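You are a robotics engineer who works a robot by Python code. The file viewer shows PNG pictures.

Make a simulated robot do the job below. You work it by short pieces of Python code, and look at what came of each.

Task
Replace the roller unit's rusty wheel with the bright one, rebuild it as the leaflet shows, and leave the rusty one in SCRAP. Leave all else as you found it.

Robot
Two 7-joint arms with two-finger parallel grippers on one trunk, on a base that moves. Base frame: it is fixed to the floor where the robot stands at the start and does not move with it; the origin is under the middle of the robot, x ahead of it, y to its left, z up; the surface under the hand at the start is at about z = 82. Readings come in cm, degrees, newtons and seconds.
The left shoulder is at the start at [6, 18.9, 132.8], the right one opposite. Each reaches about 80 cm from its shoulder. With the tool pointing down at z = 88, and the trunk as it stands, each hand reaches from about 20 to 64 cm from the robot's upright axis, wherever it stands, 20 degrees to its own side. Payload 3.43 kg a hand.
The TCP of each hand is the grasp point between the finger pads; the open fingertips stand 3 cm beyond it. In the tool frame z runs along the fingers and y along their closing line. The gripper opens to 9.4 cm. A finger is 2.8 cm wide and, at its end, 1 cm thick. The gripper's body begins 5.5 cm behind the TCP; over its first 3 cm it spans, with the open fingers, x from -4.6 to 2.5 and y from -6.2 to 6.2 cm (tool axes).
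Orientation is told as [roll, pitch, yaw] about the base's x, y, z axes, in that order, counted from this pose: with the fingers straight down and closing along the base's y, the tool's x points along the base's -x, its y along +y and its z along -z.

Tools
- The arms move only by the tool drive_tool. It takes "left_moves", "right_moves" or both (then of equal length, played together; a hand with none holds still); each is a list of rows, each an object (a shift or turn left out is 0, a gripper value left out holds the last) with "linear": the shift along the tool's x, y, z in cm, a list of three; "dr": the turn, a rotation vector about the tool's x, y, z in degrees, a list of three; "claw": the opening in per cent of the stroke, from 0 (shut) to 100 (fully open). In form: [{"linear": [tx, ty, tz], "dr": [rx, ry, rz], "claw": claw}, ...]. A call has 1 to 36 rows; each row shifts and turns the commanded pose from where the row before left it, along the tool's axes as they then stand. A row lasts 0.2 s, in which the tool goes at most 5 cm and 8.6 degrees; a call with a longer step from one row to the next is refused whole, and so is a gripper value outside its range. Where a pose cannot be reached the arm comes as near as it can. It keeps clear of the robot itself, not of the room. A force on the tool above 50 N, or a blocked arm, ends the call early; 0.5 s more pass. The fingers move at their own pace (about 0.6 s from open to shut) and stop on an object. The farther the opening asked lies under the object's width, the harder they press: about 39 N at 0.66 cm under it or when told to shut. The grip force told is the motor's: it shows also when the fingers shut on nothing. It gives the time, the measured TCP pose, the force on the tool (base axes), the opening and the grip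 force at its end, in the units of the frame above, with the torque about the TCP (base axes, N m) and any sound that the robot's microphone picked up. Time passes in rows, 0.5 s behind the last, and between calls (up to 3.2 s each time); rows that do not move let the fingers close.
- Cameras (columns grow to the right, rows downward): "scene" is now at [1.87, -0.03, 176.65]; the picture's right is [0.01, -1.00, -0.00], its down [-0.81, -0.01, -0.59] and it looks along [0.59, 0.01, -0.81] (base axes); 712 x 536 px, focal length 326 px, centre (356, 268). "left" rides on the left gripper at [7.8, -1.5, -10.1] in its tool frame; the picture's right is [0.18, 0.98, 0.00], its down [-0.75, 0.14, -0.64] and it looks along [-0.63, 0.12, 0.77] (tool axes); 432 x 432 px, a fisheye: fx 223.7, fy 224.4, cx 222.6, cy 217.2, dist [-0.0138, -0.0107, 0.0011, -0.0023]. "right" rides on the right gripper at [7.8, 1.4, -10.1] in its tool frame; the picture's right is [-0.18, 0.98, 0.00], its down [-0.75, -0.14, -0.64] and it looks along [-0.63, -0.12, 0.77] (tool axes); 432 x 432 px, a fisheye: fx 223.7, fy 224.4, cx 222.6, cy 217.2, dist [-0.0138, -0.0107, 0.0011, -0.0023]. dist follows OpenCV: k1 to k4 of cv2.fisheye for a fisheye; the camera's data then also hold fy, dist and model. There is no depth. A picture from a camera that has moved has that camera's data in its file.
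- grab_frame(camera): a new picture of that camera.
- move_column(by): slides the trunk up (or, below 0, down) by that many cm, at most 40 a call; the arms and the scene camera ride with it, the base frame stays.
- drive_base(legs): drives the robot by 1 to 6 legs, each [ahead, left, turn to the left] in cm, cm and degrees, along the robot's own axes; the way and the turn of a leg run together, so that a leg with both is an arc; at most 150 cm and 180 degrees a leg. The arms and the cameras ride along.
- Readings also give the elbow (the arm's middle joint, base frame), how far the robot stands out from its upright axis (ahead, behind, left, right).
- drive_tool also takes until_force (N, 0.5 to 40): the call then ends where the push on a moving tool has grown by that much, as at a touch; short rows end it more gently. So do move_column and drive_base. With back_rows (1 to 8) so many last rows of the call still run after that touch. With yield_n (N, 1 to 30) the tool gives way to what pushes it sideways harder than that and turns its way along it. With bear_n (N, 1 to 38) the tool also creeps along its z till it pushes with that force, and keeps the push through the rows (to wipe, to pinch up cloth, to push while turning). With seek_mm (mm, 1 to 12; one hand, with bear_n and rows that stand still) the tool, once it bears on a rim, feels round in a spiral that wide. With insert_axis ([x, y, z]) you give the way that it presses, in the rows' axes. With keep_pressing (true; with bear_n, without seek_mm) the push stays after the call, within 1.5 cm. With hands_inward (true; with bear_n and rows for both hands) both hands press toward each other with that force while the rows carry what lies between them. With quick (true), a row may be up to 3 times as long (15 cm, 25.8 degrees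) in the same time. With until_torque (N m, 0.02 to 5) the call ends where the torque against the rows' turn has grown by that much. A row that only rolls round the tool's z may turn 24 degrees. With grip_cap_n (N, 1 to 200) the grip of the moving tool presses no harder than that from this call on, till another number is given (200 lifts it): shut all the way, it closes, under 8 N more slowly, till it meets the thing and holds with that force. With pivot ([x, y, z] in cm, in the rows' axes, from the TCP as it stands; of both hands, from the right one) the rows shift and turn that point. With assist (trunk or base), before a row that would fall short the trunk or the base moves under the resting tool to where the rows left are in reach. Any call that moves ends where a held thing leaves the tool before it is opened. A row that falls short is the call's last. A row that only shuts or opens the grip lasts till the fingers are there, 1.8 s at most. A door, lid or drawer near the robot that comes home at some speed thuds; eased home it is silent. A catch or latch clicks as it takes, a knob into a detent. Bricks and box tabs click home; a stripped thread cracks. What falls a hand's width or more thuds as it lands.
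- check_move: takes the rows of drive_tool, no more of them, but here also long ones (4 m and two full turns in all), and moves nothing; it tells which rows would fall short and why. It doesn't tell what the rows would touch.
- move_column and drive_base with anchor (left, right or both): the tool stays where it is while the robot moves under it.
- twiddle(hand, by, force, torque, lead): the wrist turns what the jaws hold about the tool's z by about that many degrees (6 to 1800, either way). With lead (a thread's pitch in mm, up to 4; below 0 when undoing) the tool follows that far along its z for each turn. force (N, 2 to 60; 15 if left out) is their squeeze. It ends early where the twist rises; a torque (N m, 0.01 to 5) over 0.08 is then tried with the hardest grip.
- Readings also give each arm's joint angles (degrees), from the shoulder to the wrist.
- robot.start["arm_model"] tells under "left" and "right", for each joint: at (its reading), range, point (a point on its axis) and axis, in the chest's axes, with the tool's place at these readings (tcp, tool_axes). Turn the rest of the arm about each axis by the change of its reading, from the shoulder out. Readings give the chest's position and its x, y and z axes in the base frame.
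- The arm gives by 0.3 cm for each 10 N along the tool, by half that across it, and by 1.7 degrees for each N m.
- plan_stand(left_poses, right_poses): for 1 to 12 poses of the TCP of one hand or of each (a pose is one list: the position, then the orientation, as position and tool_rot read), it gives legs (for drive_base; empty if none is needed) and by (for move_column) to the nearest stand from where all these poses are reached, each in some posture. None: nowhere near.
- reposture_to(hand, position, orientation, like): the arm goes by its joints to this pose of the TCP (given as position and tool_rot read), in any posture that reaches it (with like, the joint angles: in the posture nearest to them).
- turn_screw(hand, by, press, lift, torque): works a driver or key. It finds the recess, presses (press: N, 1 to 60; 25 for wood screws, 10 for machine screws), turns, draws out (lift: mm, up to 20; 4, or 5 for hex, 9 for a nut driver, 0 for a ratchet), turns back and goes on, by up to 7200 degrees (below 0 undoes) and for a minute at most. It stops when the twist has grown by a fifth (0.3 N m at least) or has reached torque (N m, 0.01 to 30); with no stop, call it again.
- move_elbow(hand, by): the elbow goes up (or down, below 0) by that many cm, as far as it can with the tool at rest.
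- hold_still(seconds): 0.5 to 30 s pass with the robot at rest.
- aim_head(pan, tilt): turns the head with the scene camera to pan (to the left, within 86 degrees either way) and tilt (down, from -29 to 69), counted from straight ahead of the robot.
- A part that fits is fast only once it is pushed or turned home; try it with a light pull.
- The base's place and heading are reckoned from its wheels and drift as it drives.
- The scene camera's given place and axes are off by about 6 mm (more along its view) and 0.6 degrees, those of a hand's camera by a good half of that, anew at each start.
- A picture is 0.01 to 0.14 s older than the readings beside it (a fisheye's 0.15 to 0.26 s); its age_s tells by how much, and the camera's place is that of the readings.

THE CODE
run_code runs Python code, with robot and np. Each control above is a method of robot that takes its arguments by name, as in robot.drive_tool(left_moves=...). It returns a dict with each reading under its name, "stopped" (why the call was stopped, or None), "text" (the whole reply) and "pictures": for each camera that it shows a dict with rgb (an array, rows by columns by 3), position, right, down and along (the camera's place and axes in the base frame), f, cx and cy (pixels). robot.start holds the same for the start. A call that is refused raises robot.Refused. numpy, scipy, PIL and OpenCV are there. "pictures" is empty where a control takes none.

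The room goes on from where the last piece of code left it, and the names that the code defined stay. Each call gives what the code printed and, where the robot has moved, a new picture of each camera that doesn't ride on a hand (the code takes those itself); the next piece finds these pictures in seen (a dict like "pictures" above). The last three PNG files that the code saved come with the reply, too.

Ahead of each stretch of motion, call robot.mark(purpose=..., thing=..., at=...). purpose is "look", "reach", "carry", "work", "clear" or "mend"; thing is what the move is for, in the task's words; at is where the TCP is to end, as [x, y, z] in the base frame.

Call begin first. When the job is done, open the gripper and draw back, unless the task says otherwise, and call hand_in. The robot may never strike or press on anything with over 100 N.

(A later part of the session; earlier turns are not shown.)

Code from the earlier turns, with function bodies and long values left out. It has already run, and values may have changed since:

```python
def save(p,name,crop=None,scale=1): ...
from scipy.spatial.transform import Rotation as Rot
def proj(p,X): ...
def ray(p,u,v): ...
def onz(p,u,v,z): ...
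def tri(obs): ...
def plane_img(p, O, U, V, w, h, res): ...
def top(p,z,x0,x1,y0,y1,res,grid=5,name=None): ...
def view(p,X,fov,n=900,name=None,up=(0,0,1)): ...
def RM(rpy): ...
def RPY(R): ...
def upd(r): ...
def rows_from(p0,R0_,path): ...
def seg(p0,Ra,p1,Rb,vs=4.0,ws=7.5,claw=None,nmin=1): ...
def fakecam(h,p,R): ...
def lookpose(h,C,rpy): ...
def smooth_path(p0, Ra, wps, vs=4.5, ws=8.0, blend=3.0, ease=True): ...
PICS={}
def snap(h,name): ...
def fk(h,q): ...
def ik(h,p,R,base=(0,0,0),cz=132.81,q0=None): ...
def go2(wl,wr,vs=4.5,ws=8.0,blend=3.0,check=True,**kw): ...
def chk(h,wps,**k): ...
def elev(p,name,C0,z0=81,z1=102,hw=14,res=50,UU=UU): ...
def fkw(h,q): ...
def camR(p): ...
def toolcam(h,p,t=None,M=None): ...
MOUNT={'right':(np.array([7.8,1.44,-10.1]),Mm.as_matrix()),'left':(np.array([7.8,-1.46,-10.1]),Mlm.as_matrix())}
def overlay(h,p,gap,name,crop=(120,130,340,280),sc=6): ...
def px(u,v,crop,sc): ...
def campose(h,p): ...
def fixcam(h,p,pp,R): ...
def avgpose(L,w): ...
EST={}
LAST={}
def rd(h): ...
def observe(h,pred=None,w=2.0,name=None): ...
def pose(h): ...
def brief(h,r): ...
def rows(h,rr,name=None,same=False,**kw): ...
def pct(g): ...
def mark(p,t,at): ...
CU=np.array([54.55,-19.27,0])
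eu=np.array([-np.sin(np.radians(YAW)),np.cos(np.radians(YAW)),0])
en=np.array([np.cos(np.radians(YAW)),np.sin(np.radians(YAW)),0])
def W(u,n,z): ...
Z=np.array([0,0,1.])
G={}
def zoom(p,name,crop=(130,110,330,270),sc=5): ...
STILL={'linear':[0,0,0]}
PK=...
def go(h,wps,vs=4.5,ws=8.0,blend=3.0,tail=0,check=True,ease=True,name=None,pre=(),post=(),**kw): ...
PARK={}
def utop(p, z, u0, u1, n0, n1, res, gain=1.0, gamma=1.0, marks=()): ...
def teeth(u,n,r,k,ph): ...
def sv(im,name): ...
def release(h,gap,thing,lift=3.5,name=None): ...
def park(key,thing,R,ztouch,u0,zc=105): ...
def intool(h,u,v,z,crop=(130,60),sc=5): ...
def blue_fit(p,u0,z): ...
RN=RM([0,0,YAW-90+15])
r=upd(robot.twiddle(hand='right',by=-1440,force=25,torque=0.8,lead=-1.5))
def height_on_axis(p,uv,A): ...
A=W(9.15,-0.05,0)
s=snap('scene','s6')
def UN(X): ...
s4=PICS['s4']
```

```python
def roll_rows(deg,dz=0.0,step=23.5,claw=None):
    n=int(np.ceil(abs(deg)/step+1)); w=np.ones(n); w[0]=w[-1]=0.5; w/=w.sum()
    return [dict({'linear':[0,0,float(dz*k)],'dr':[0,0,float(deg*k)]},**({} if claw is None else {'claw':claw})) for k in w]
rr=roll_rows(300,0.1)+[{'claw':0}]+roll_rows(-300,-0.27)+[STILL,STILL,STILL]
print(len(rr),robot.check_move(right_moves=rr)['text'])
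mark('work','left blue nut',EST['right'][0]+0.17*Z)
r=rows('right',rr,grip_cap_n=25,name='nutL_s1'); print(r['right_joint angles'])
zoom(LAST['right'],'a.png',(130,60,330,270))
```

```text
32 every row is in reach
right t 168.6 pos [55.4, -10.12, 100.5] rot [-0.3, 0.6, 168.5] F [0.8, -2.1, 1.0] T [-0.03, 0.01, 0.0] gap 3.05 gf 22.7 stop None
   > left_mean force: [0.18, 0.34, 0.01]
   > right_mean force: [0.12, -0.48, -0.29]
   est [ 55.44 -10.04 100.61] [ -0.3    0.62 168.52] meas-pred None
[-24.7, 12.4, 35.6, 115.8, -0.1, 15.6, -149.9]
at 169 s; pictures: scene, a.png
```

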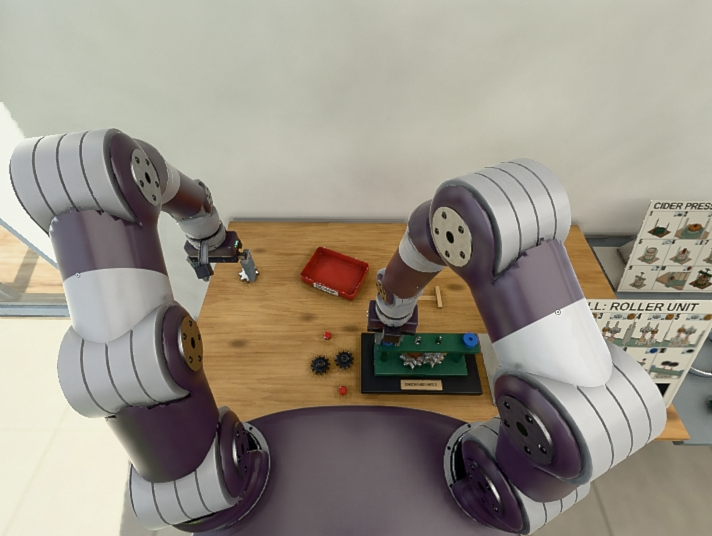

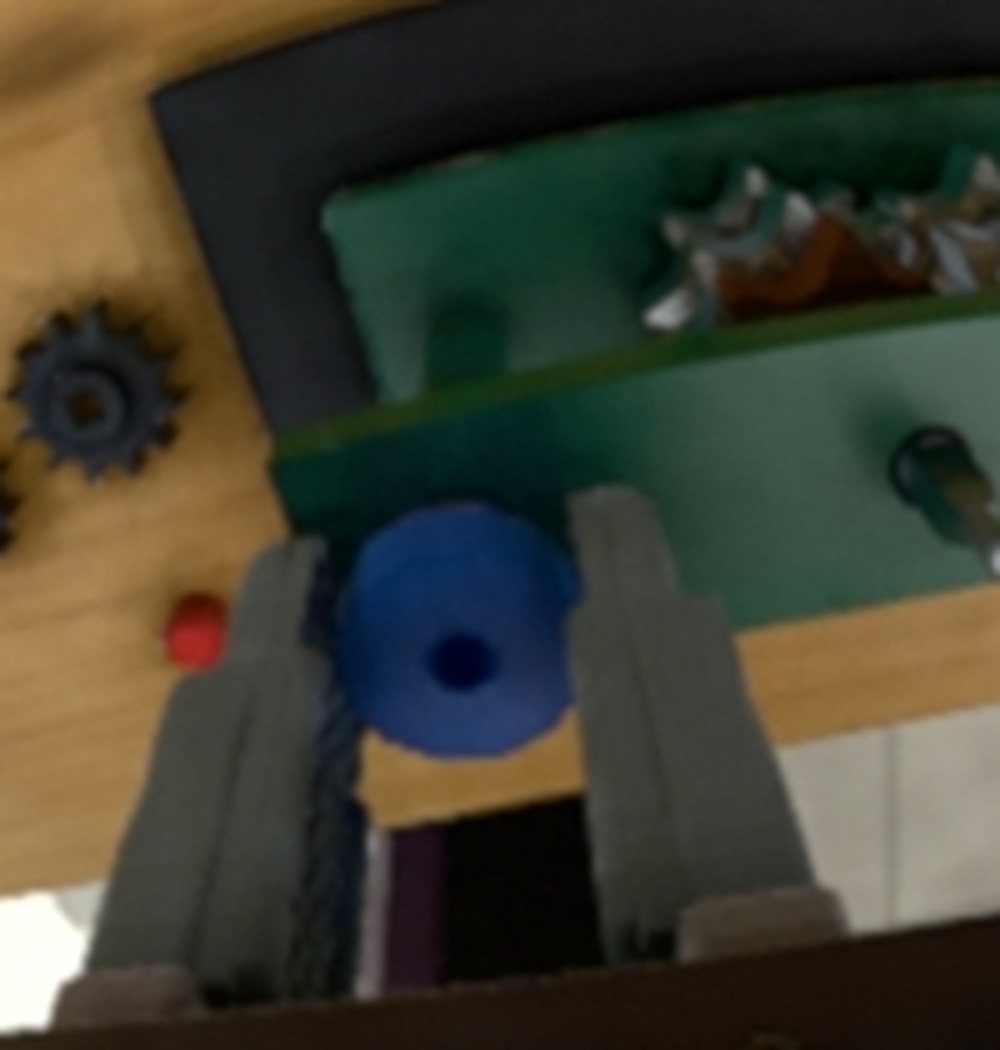

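```python
G['nutL_top']=EST['right']
r=go('right',[(EST['right'][0]+2.0*Z,EST['right'][1],None,0.25)],until_force=5,ease=False,name='nutL_up')
zoom(LAST['right'],'a.png',(130,60,330,270))
```

```text
right t 170.6 pos [55.55, -10.1, 102.69] rot [-0.3, 0.6, 168.4] F [0.8, -0.5, -0.2] T [0.03, 0.01, -0.02] gap 3.05 gf 22.3 stop None
   est [ 55.46 -10.07 102.64] [ -0.28   0.59 168.51] meas-pred [ 0.05 -0.06  0.06]
at 171 s; pictures: scene, a.png
```

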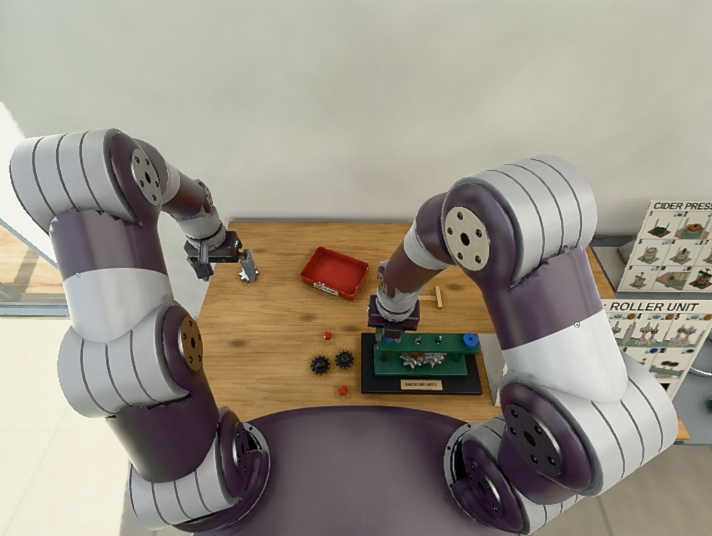

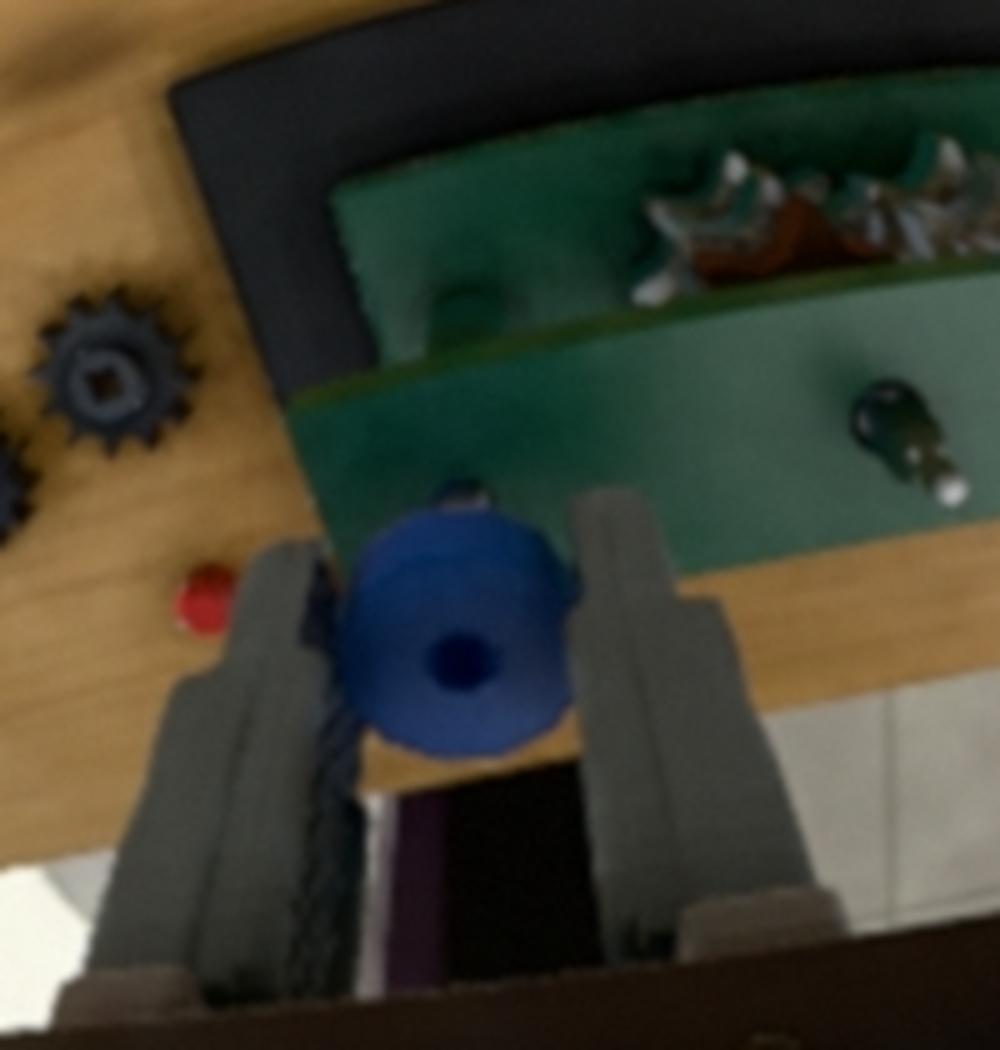

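```python
def goroll(h,wps,roll,Rend,vs=4.5,blend=3.0,start=0,endpad=2,name=None,pre=(),post=(),**kw):
    # wps: (p,claw[,speed]); the tool rolls by about `roll` about its z on the way, then eases to Rend
    p0,Ra=pose(h)
    for k in range(12):
        f=0.9**k
        path=smooth_path(p0,Ra,[(w[0],Ra,w[1] if len(w)>1 else None,(w[2] if len(w)>2 else vs)*f) for w in wps],vs*f,8,blend)
        m=len(path)-start-endpad
        if m>=2 and abs(roll)/(m-1)<=23.5: break
    Rz=lambda a: Rot.from_euler('z',a,degrees=True).as_matrix()
    roll+=Rot.from_matrix((Ra@Rz(roll)).T@Rend).as_rotvec(degrees=True)[2]
    w=np.ones(m); w[0]=w[-1]=0.5; th=np.r_[np.zeros(start),np.cumsum(w)/w.sum()*roll]
    Rs=[Ra@Rz(a) for a in th]; rv=Rot.from_matrix(Rs[-1].T@Rend).as_rotvec(); Rl=Rs[-1]
    Rs+=[Rl@Rot.from_rotvec(rv*min(1,(i+1)/max(1,endpad-1))).as_matrix() for i in range(endpad)]
    path=[(q[0],R,q[2]) for q,R in zip(path,Rs)]
    rr=rows_from(p0,Ra,path)
    for x in rr:
        if abs(x['dr'][0])<1e-6 and abs(x['dr'][1])<1e-6: x['dr'][0]=x['dr'][1]=0.0
    rr=list(pre)+rr+list(post)
    t=robot.check_move(**{h+'_moves':rr})['text']
    if 'every row is in reach' not in t: print('CHECK:',t); raise RuntimeError('not in reach')
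    r=upd(robot.drive_tool(**{h+'_moves':rr},**kw)); brief(h,r); print('   rows',len(rr),'joints',r[h+'_joint angles'])
    free=r['stopped'] is None and np.linalg.norm(r[h+'_ft_force'])<4
    observe(h,(path[-1][0],path[-1][1]) if free else None,name=name); return r
MOUNT['right']=(MOUNT['right'][0]+np.array([0.08,0,0]),MOUNT['right'][1])
u,n=PK['nutL']; RNP=RM([0,0,8])
mark('carry','left blue nut',W(u,n,85.5))
r=goroll('right',[(W(10.5,-0.5,104),),(W(19,-6,102),),(W(u,n,94),),(W(u,n,86.2),None,3.5)],160.5,RNP,blend=4)
r=go('right',[(W(u,n,84.6),RNP,None,0.2)],until_force=2.5,ease=False,name='nutL_down')
PARK['nutL']=EST['right']
zoom(LAST['right'],'a.png',(130,60,330,270))
```

```text
CHECK: right hand would fall short: row 6, 7, 8, 9, 10 (row 6: the arm would meet the robot's body; short by 1.2 cm and 8.0 degrees; another posture of the arm reaches the last pose; with assist the robot looks for a place from which the rows are in reach)
Traceback (most recent call last):
  File "code47", line 28, in <module>
    r=goroll('right',[(W(10.5,-0.5,104),),(W(19,-6,102),),(W(u,n,94),),(W(u,n,86.2),None,3.5)],160.5,RNP,blend=4)
  File "code47", line 21, in goroll
    if 'every row is in reach' not in t: print('CHECK:',t); raise RuntimeError('not in reach')
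                                                            ^^^^^^^^^^^^^^^^^^^^^^^^^^^^^^^^^^
RuntimeError: not in reach
at 171 s; pictures: scene
```

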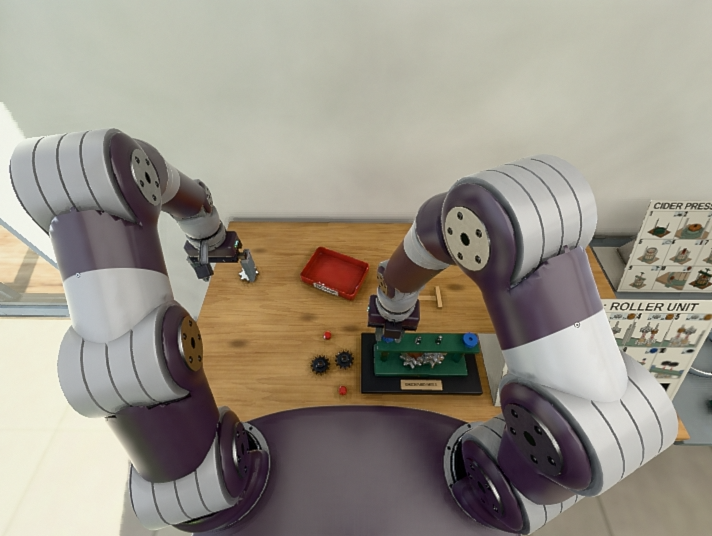

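```python
PK['nutL']=(19.7,12.5); PK['nutR']=(25.5,-9.5)
u,n=PK['nutL']
mark('carry','left blue nut',W(u,n,85.5))
r=goroll('right',[(W(10.5,1,104),),(W(17,8.5,102),),(W(u,n,94),),(W(u,n,86.2),None,3.5)],160.5,RNP,blend=4)
r=go('right',[(W(u,n,84.6),RNP,None,0.2)],until_force=2.5,ease=False,name='nutL_down')
PARK['nutL']=EST['right']
zoom(LAST['right'],'a.png',(130,60,330,270))
```

```text
Traceback (most recent call last):
  File "code48", line 5, in <module>
    r=goroll('right',[(W(10.5,1,104),),(W(17,8.5,102),),(W(u,n,94),),(W(u,n,86.2),None,3.5)],160.5,RNP,blend=4)
  File "code47", line 22, in goroll
    r=upd(robot.drive_tool(**{h+'_moves':rr},**kw)); brief(h,r); print('   rows',len(rr),'joints',r[h+'_joint angles'])
          ~~~~~~~~~~~~~~~~^^^^^^^^^^^^^^^^^^^^^^^^
Refused: row 1 steps farther than a row can; nothing moved
at 171 s; pictures: scene
```

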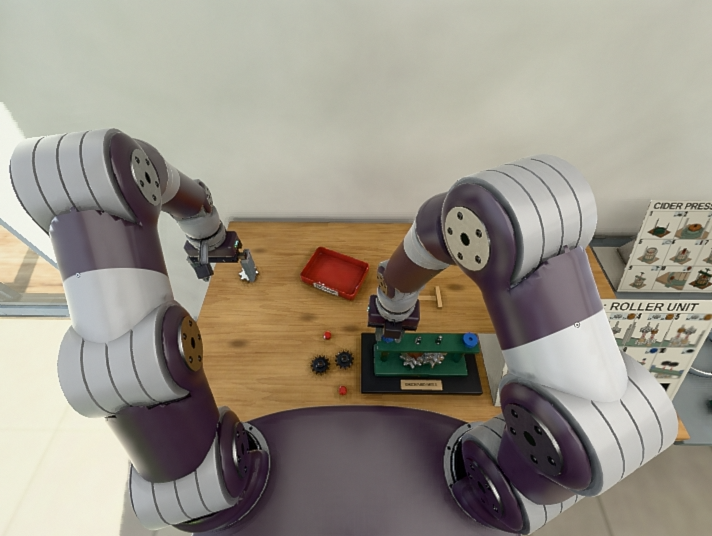

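```python
RY=lambda y: RM([0,0,y])
RNP=RY(68)
mark('carry','left blue nut',W(u,n,85.5))
r=go('right',[(W(10.5,1,104),RY(160)),(W(17,9,102),RY(125)),(W(u,n,94),RY(92)),(W(u,n,86.2),RNP,None,3.5)],blend=4,ws=8.4)
r=go('right',[(W(u,n,84.6),RNP,None,0.2)],until_force=2.5,ease=False,name='nutL_down')
PARK['nutL']=EST['right']
zoom(LAST['right'],'a.png',(130,60,330,270))
```

```text
right t 173.7 pos [69.23, -1.25, 86.11] rot [0.5, -0.1, 67.9] F [0.0, 0.3, 0.2] T [-0.03, 0.01, 0.03] gap 3.05 gf 23.0 stop None
   est [69.32 -1.22 86.16] [ 0.24 -0.05 67.92] meas-pred [-0.02 -0.01 -0.08]
right t 175.3 pos [69.32, -1.25, 85.36] rot [0.1, 0.0, 68.0] F [-0.2, 0.2, 0.5] T [0.01, 0.0, -0.03] gap 3.05 gf 22.7 stop stopped in row 6 (right hand): the force on the tool changed by as much as was asked; the commanded pose now lies on the row's line, as far along as the tool got
   > stopped in row 6 (right hand): the force on the tool changed by as much as was asked; the commanded pose now lies on the row's line, as far along as the tool got
   est [69.33 -1.23 85.33] [ 0.09 -0.04 67.96] meas-pred None
at 175 s; pictures: scene, a.png
```

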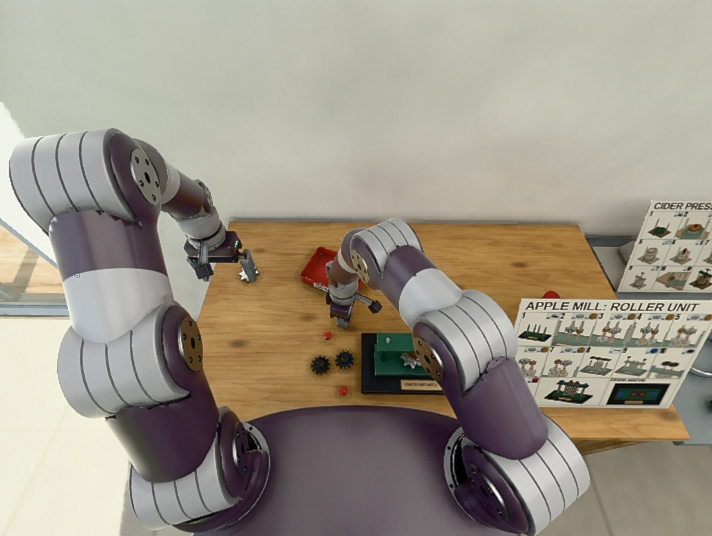

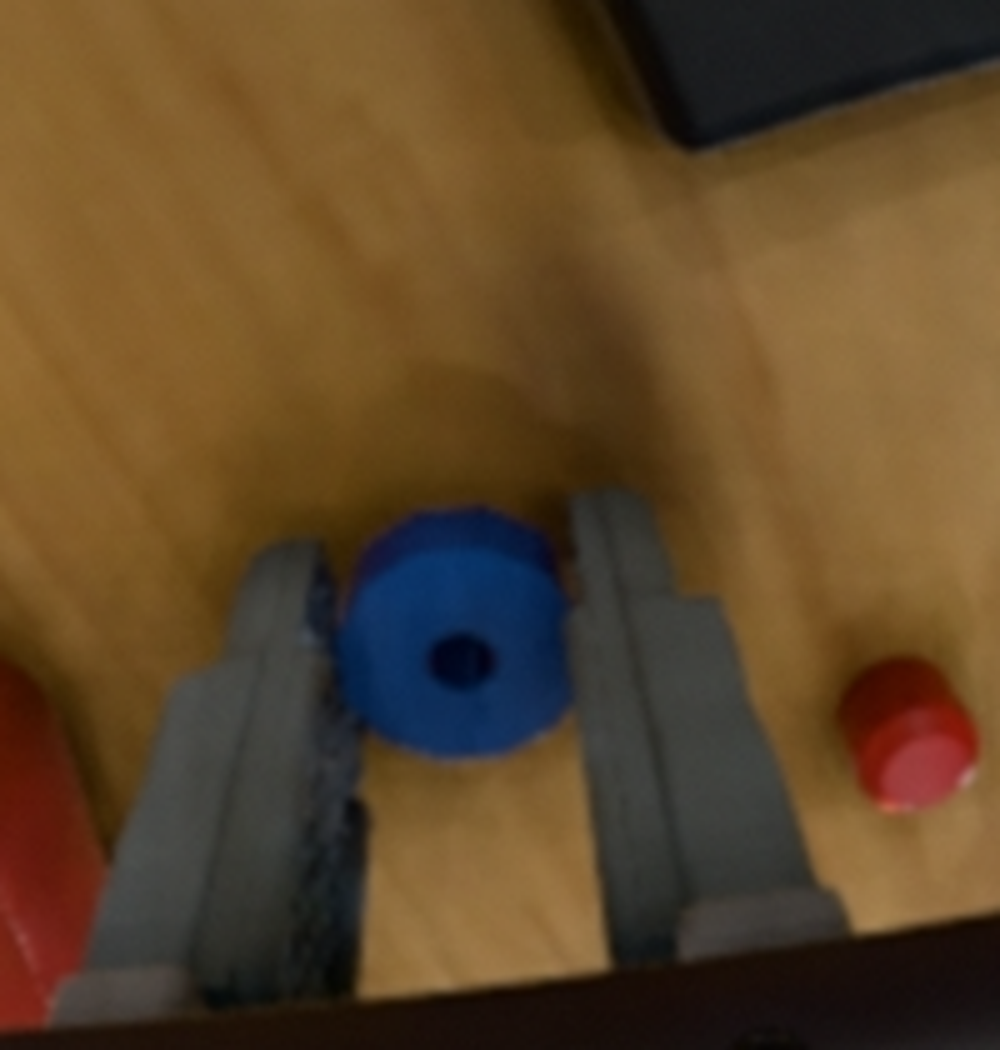

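```python
release('right',4.6,'left blue nut',name='nutL_left')
zoom(LAST['right'],'a.png',(130,60,330,270))
G['nutR']=W(-9.08,-0.05,99.95)
mark('reach','right blue nut',G['nutR'])
r=go('right',[(W(u,n,98),RY(45),pct(4.8)),(W(12,7,104.8),RY(0)),(W(-9.08,0,104.8),RY(-72)),(G['nutR'],RN,None,1.8)],blend=3,ws=8.4,name='nutR_pre')
zoom(LAST['right'],'b.png',(130,60,330,270)); sv(utop(LAST['right'],98.25,-12,-6,-3,3,100),'c.png')
```

```text
right t 176.8 pos [69.28, -1.27, 88.77] rot [0.1, 0.1, 68.0] F [-0.2, 0.5, 0.7] T [0.0, -0.01, -0.03] gap 4.54 gf 0.1 stop None
   est [69.29 -1.23 88.79] [ 0.12  0.   67.99] meas-pred [-0.08  0.   -0.07]
right t 181.3 pos [53.36, -28.31, 99.98] rot [-0.2, 0.1, -81.8] F [0.5, -0.8, -0.5] T [0.04, 0.01, -0.01] gap 4.81 gf 0.0 stop None
   est [ 53.41 -28.32  99.98] [ -0.06   0.03 -81.8 ] meas-pred [-0.01 -0.08  0.06]
at 181 s; pictures: scene, a.png, b.png, c.png
```

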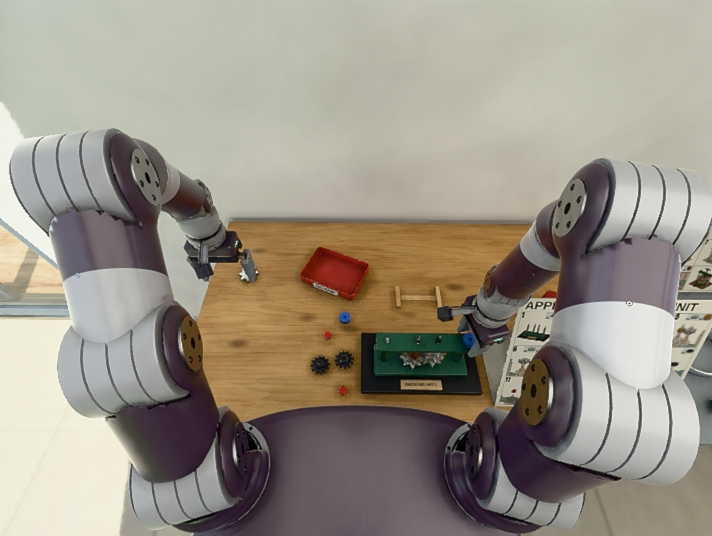

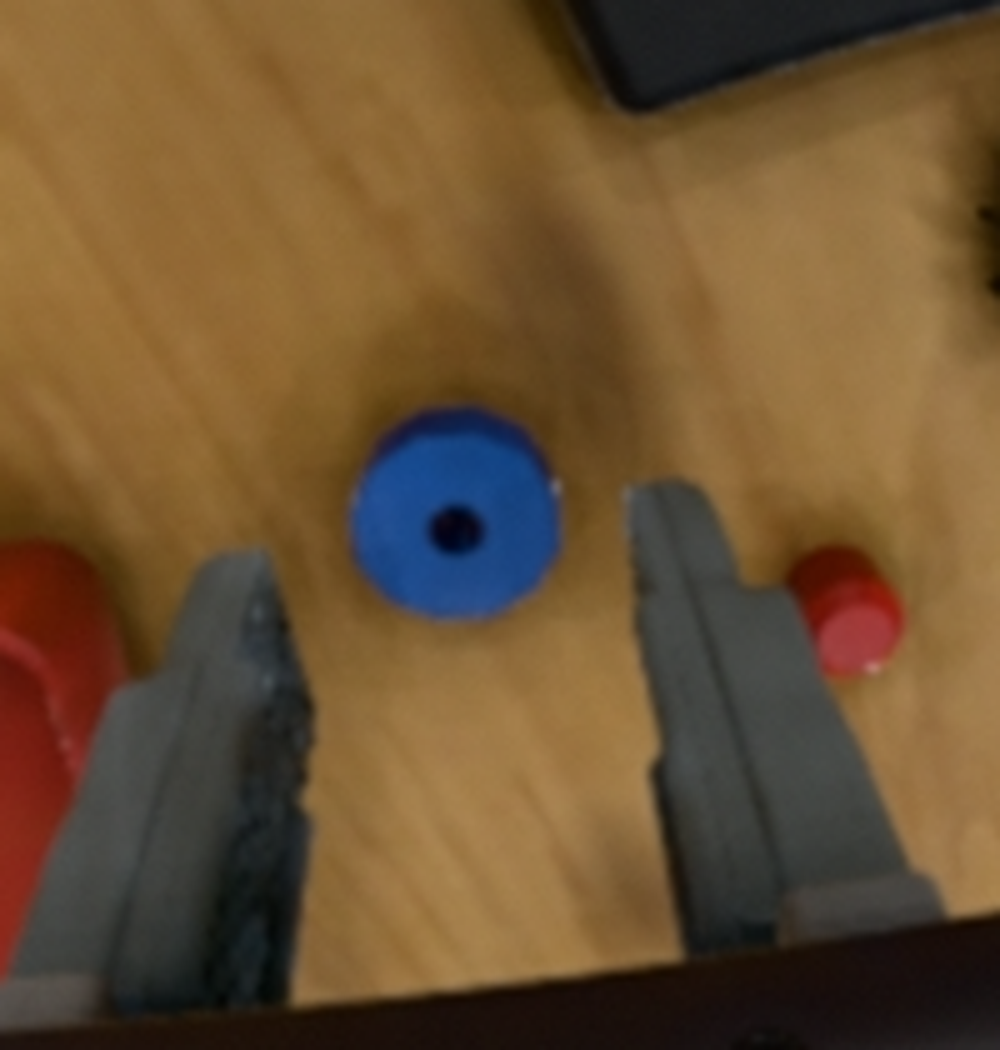

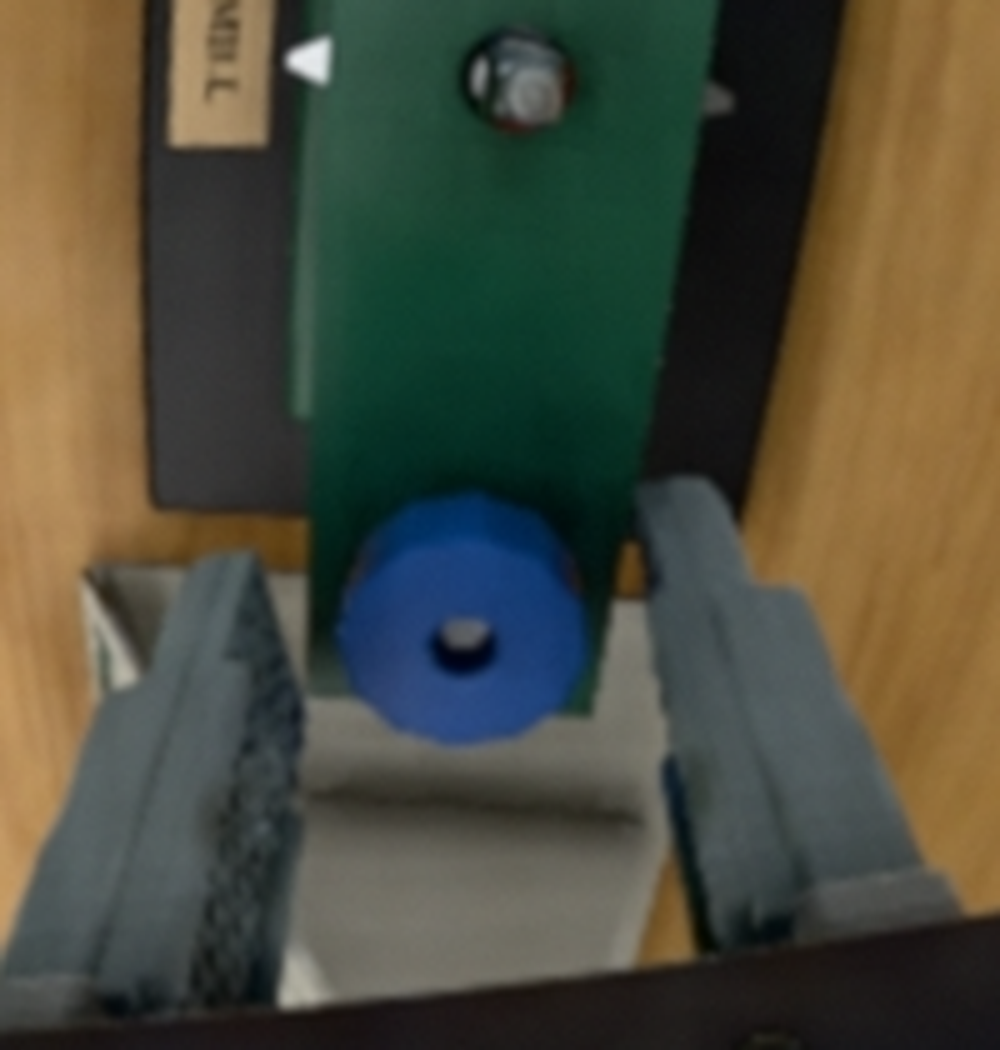

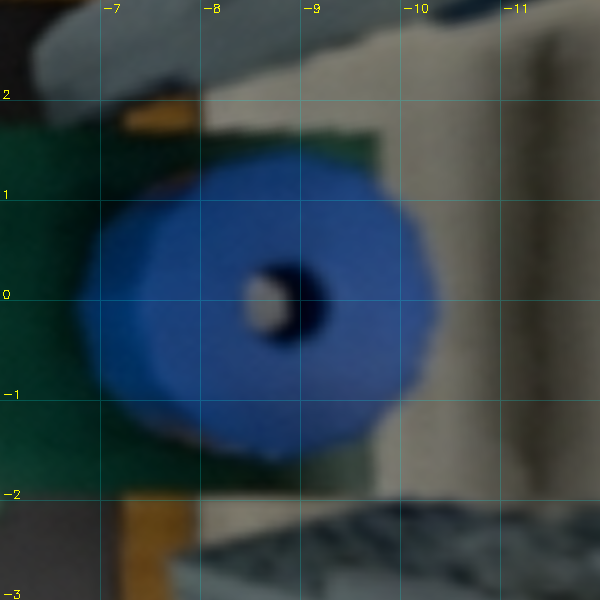

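```python
a_=intool('right',461,662,99.88-98.2); b_=intool('right',464,645,EST['right'][0][2]-98.2); print(a_,b_); d=b_-a_
mark('work','right blue nut',G['nutR'])
r=go('right',[(EST['right'][0]+EST['right'][1]@np.array([d[0],d[1],0]),RN,pct(3.9))],post=[{'claw':0},STILL,STILL],grip_cap_n=200,name='nutR_grip')
G['nutR_m']=EST['right']
zoom(LAST['right'],'a.png',(130,60,330,270))
rr=roll_rows(-30,-0.01,step=8)+roll_rows(-120,-0.06)+[STILL]*3
print(robot.check_move(right_moves=rr)['text'])
```

```text
[0.08 0.02 1.68] [0.25 0.09 1.78]
right t 182.4 pos [53.53, -28.26, 99.93] rot [-0.5, 0.0, -81.6] F [-1.1, -1.6, -0.4] T [-0.05, 0.04, 0.06] gap 2.95 gf 38.7 stop None
   > left_mean force: [0.01, 0.27, 0.04]
   > right_mean force: [-0.73, -2.26, -0.02]
   est [ 53.47 -28.18  99.98] [ -0.2    0.01 -81.75] meas-pred [ 0.05 -0.1   0.01]
every row is in reach
at 182 s; pictures: scene, a.png
```

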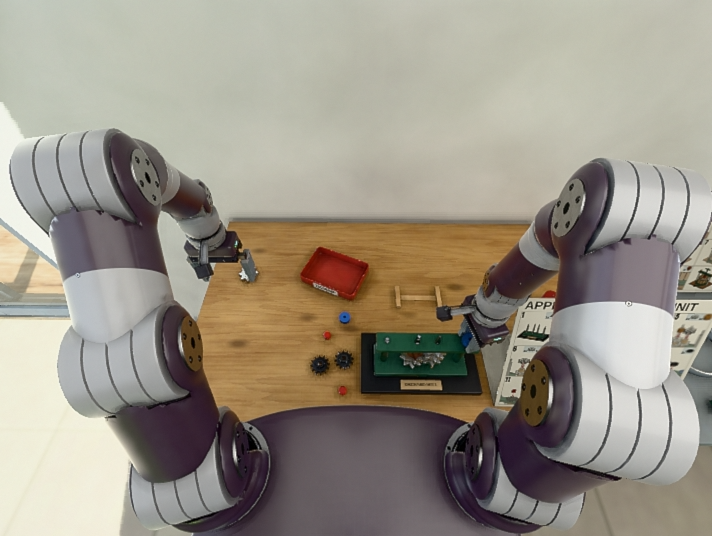

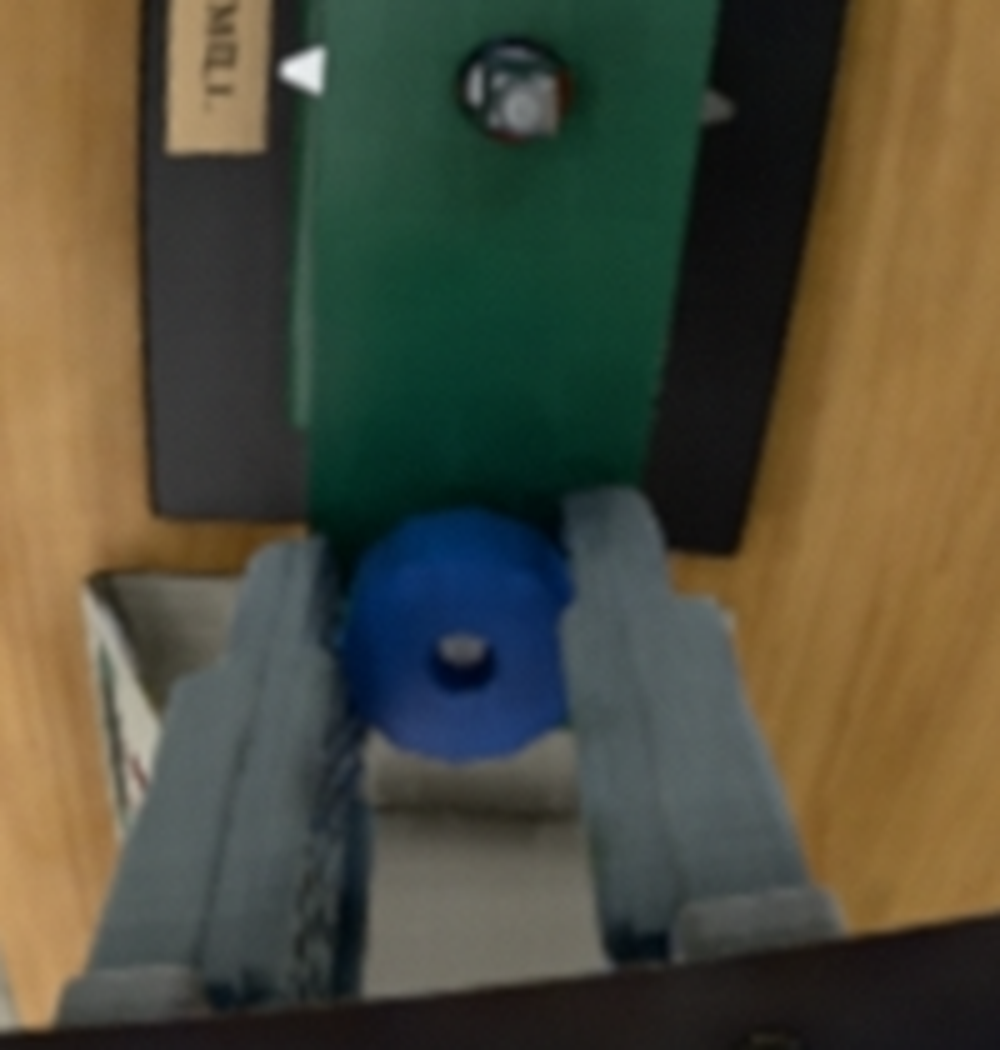

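```python
rr=[{'linear':[0,0,0],'dr':[0,0,-a]} for a in(3,5,8,14)]+[{'linear':[0,0,-0.012],'dr':[0,0,-a]} for a in(22,22,22,22,20,12)]+[STILL]*3
r=rows('right',rr,until_torque=1.0,name='nutR_s0'); print(r['right_joint angles'])
TURN=150
zoom(LAST['right'],'a.png',(130,60,330,270)); view(snap('scene','s'),[54,-32,105],26,900,'b.png');
```

```text
right t 185.1 pos [53.4, -28.63, 100.07] rot [0.3, 0.1, 68.4] F [-5.4, -12.3, 1.1] T [-0.06, 0.25, 0.0] gap 2.89 gf 38.6 stop None
   > left_mean force: [-0.01, -0.24, -0.13]
   > right_mean force: [-4.3, -12.78, 0.87]
   est [ 53.4  -28.57 100.14] [ 0.26  0.06 68.36] meas-pred None
[13.8, 10.2, 38.3, 117.7, -1.0, 13.8, -87.2]
at 185 s; pictures: scene, a.png, b.png
```

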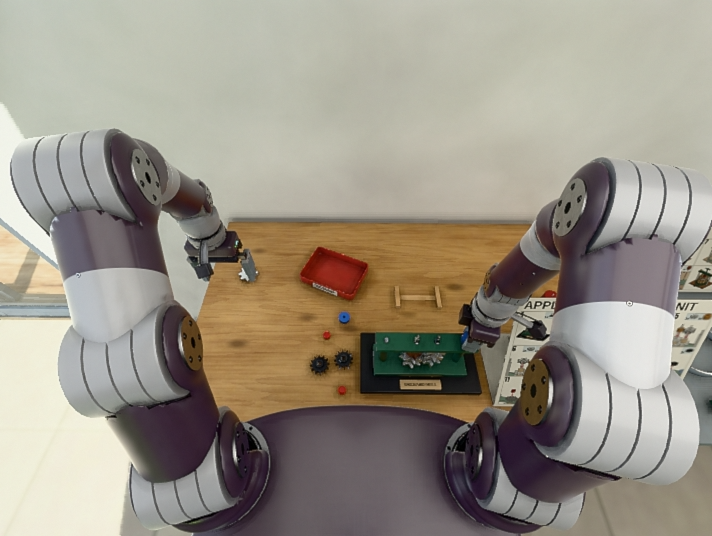

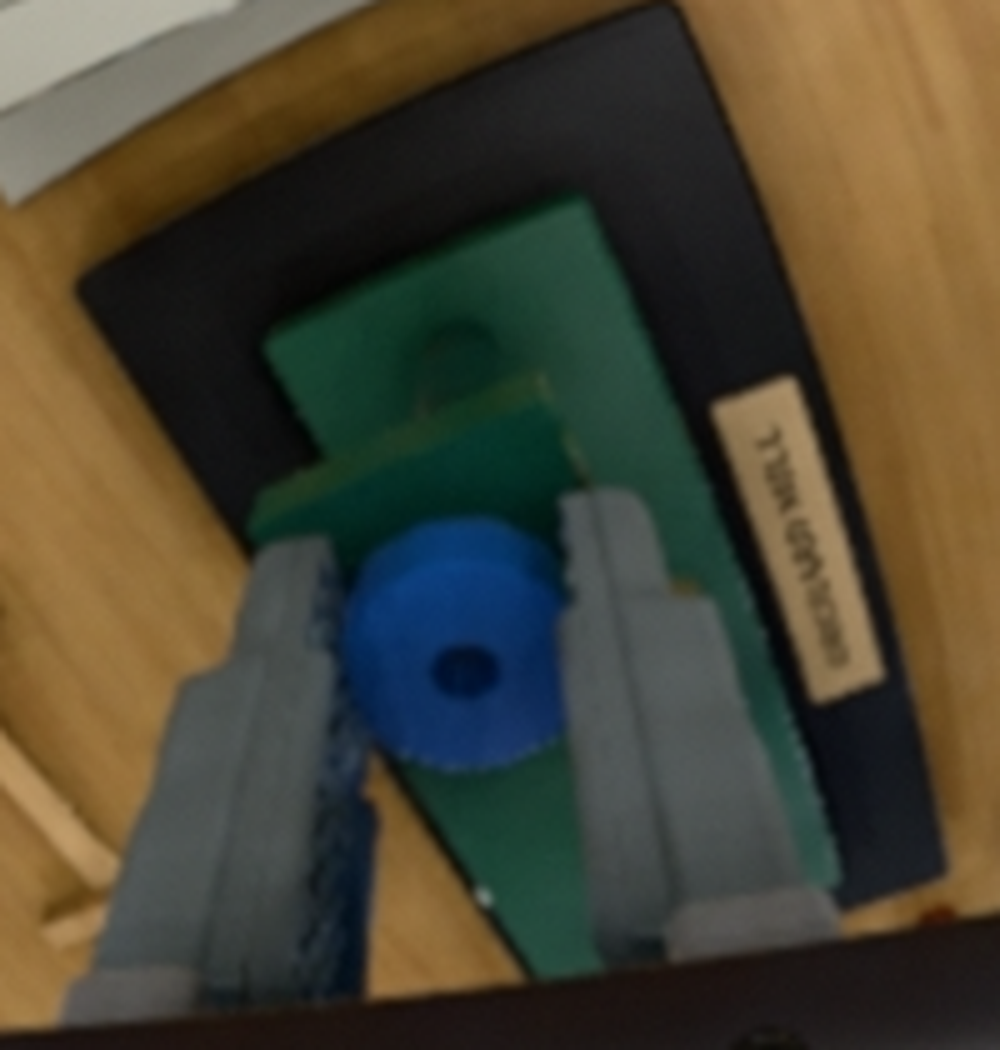

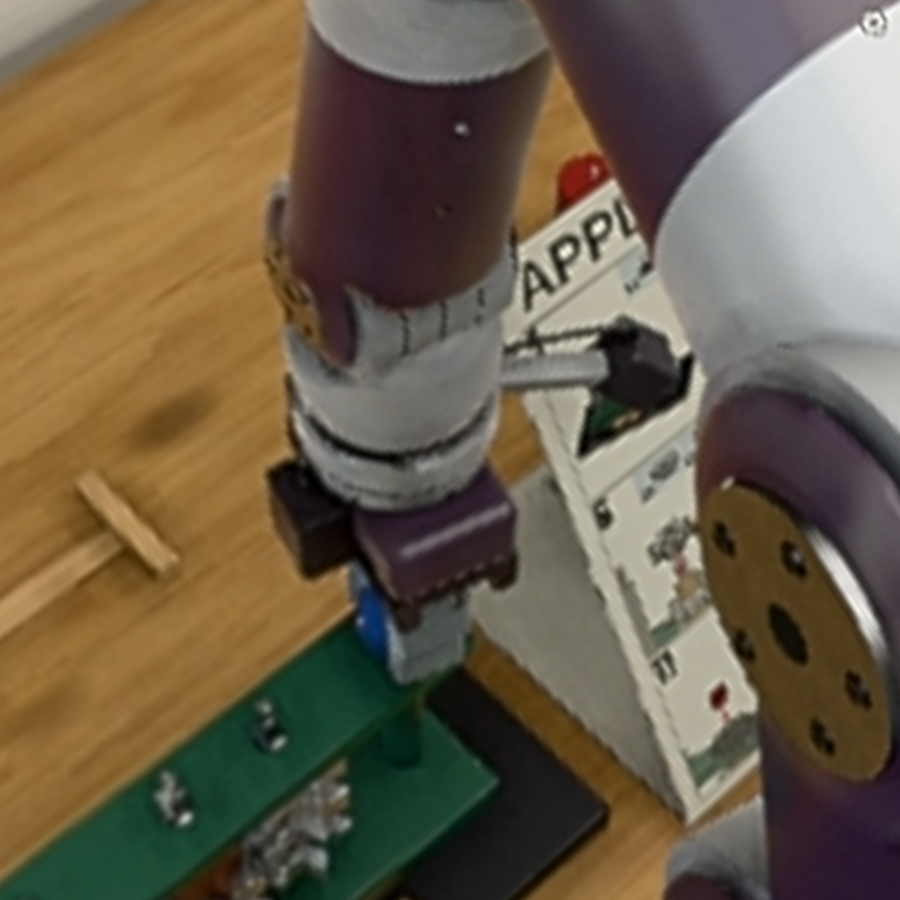

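```python
r=rows('right',[{'claw':pct(4.3)}],name='nutR_o0')
zoom(LAST['right'],'a.png',(130,60,330,270))
rr=roll_rows(240); print(robot.check_move(right_moves=rr)['text'])
r=rows('right',rr,name='nutR_b1'); print(r['right_joint angles'])
zoom(LAST['right'],'b.png',(130,60,330,270))
```

```text
right t 186.9 pos [53.41, -28.64, 100.11] rot [0.4, 0.1, 68.5] F [-0.3, -0.4, -0.4] T [0.0, 0.01, 0.01] gap 4.27 gf 0.1 stop None
   > left_mean force: [0.02, -0.2, 0.04]
   > right_mean force: [-0.31, 0.41, -0.32]
   est [ 53.42 -28.65 100.14] [ 0.37  0.12 68.48] meas-pred None
every row is in reach
right t 189.8 pos [53.41, -28.19, 99.95] rot [0.0, -0.1, -172.2] F [0.0, -0.2, 0.0] T [0.03, -0.01, -0.01] gap 4.27 gf 0.1 stop None
   est [ 53.43 -28.21  99.98] [  -0.04   -0.1  -172.16] meas-pred None
[13.6, 9.5, 39.4, 117.3, 0.1, 13.8, 152.4]
at 190 s; pictures: scene, a.png, b.png
```

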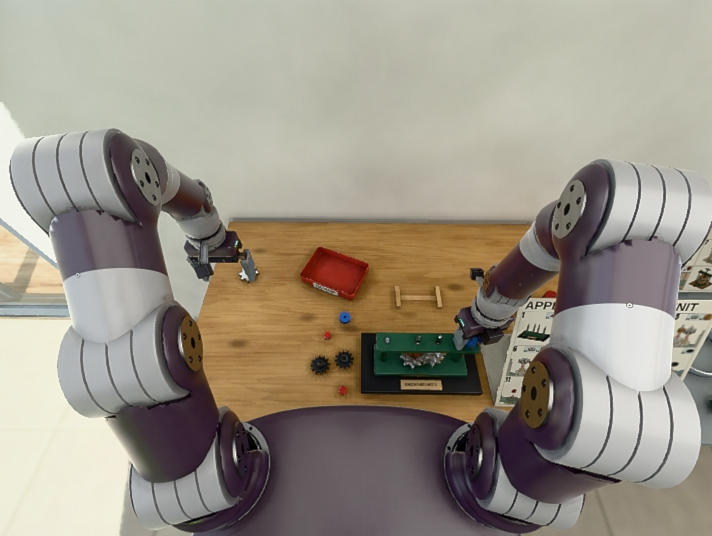

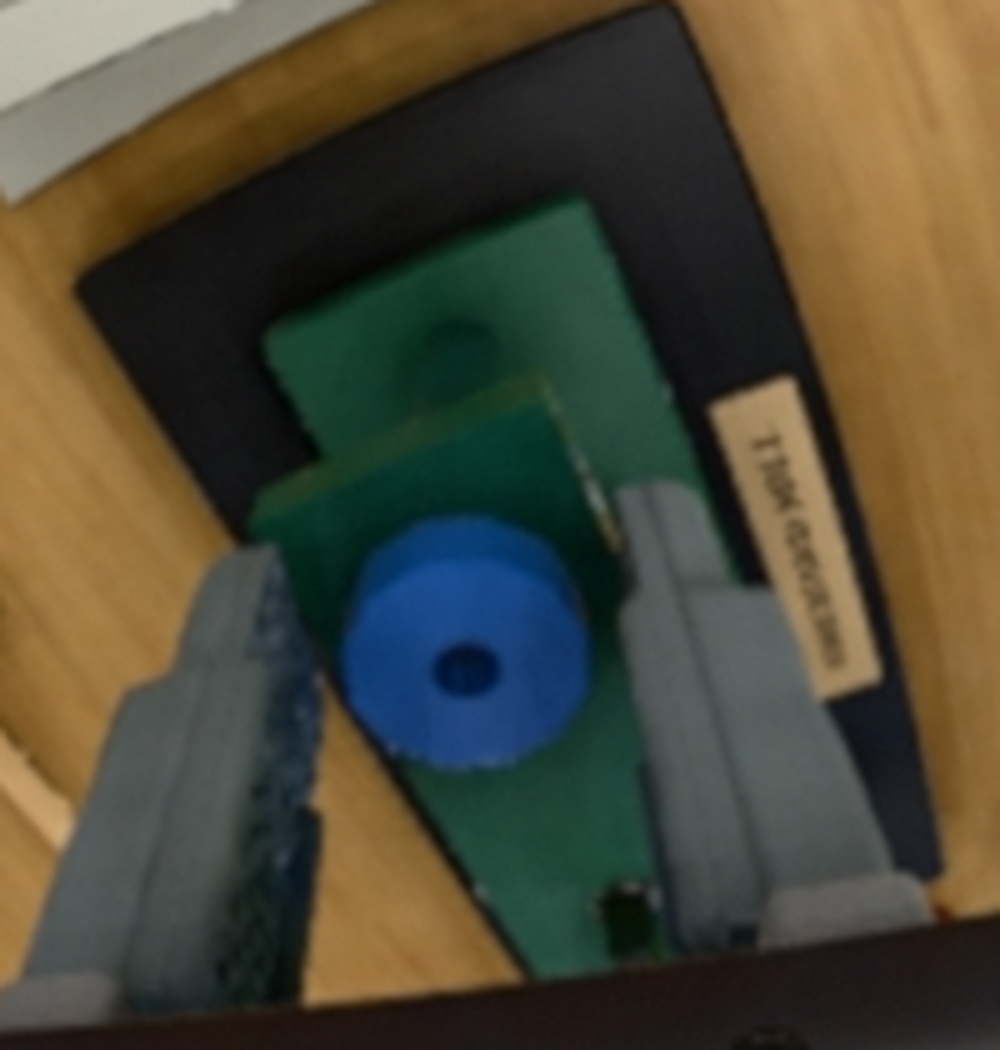

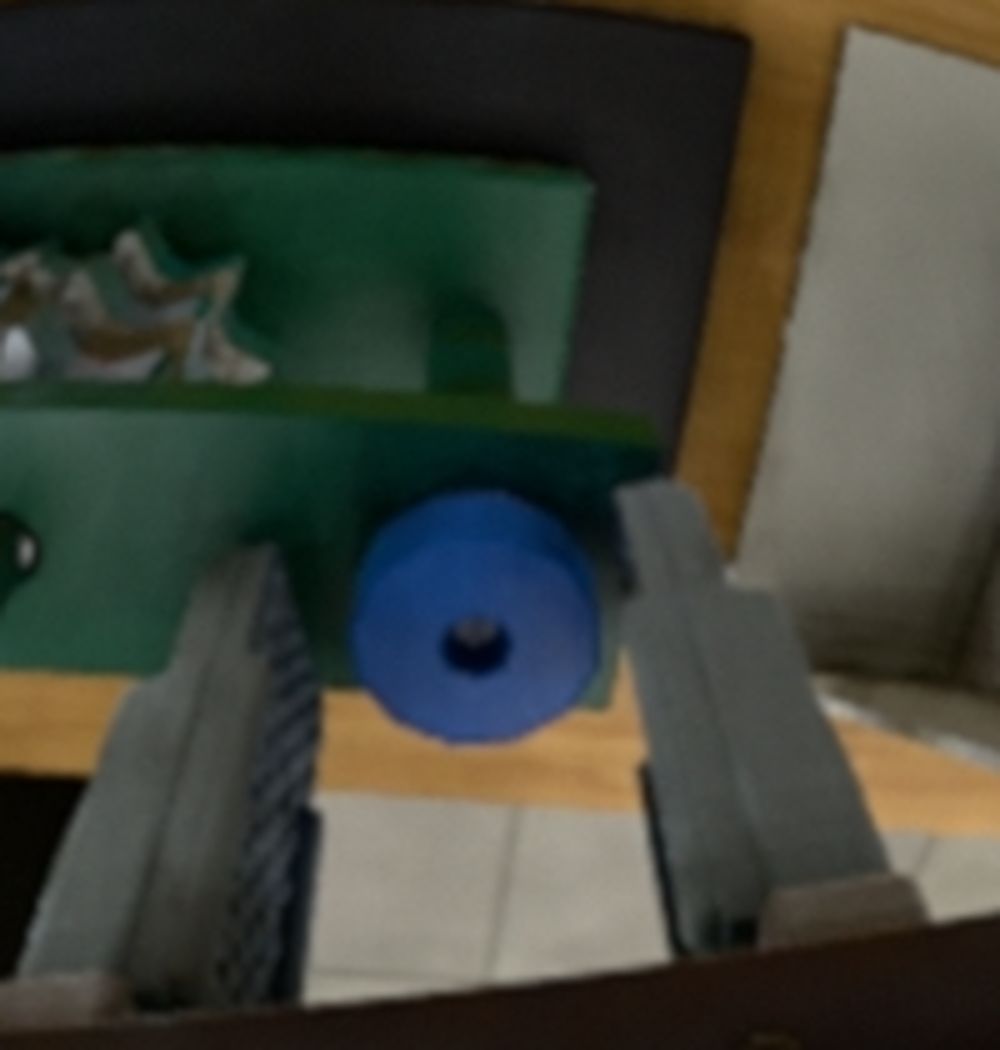

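```python
b_=intool('right',477,645,EST['right'][0][2]-98.27); print(b_)
rr=[{'linear':[0.03,float(b_[1]-0.03),0],'claw':pct(3.7)},{'claw':0}]+roll_rows(-240,-0.11)+[STILL]*3
r=rows('right',rr,grip_cap_n=20,name='nutR_s1'); TURN+=240
zoom(LAST['right'],'a.png',(130,60,330,270))
```

```text
[0.26 0.25 1.71]
right t 193.8 pos [53.57, -28.49, 100.25] rot [0.1, -0.2, 68.1] F [-0.9, -0.6, -1.0] T [-0.01, -0.02, 0.03] gap 3.12 gf 18.4 stop None
   > left_mean force: [-0.03, -0.13, -0.07]
   > right_mean force: [-0.46, -0.51, -0.02]
   est [ 53.57 -28.41 100.24] [ 0.01 -0.11 68.16] meas-pred None
at 194 s; pictures: scene, a.png
```

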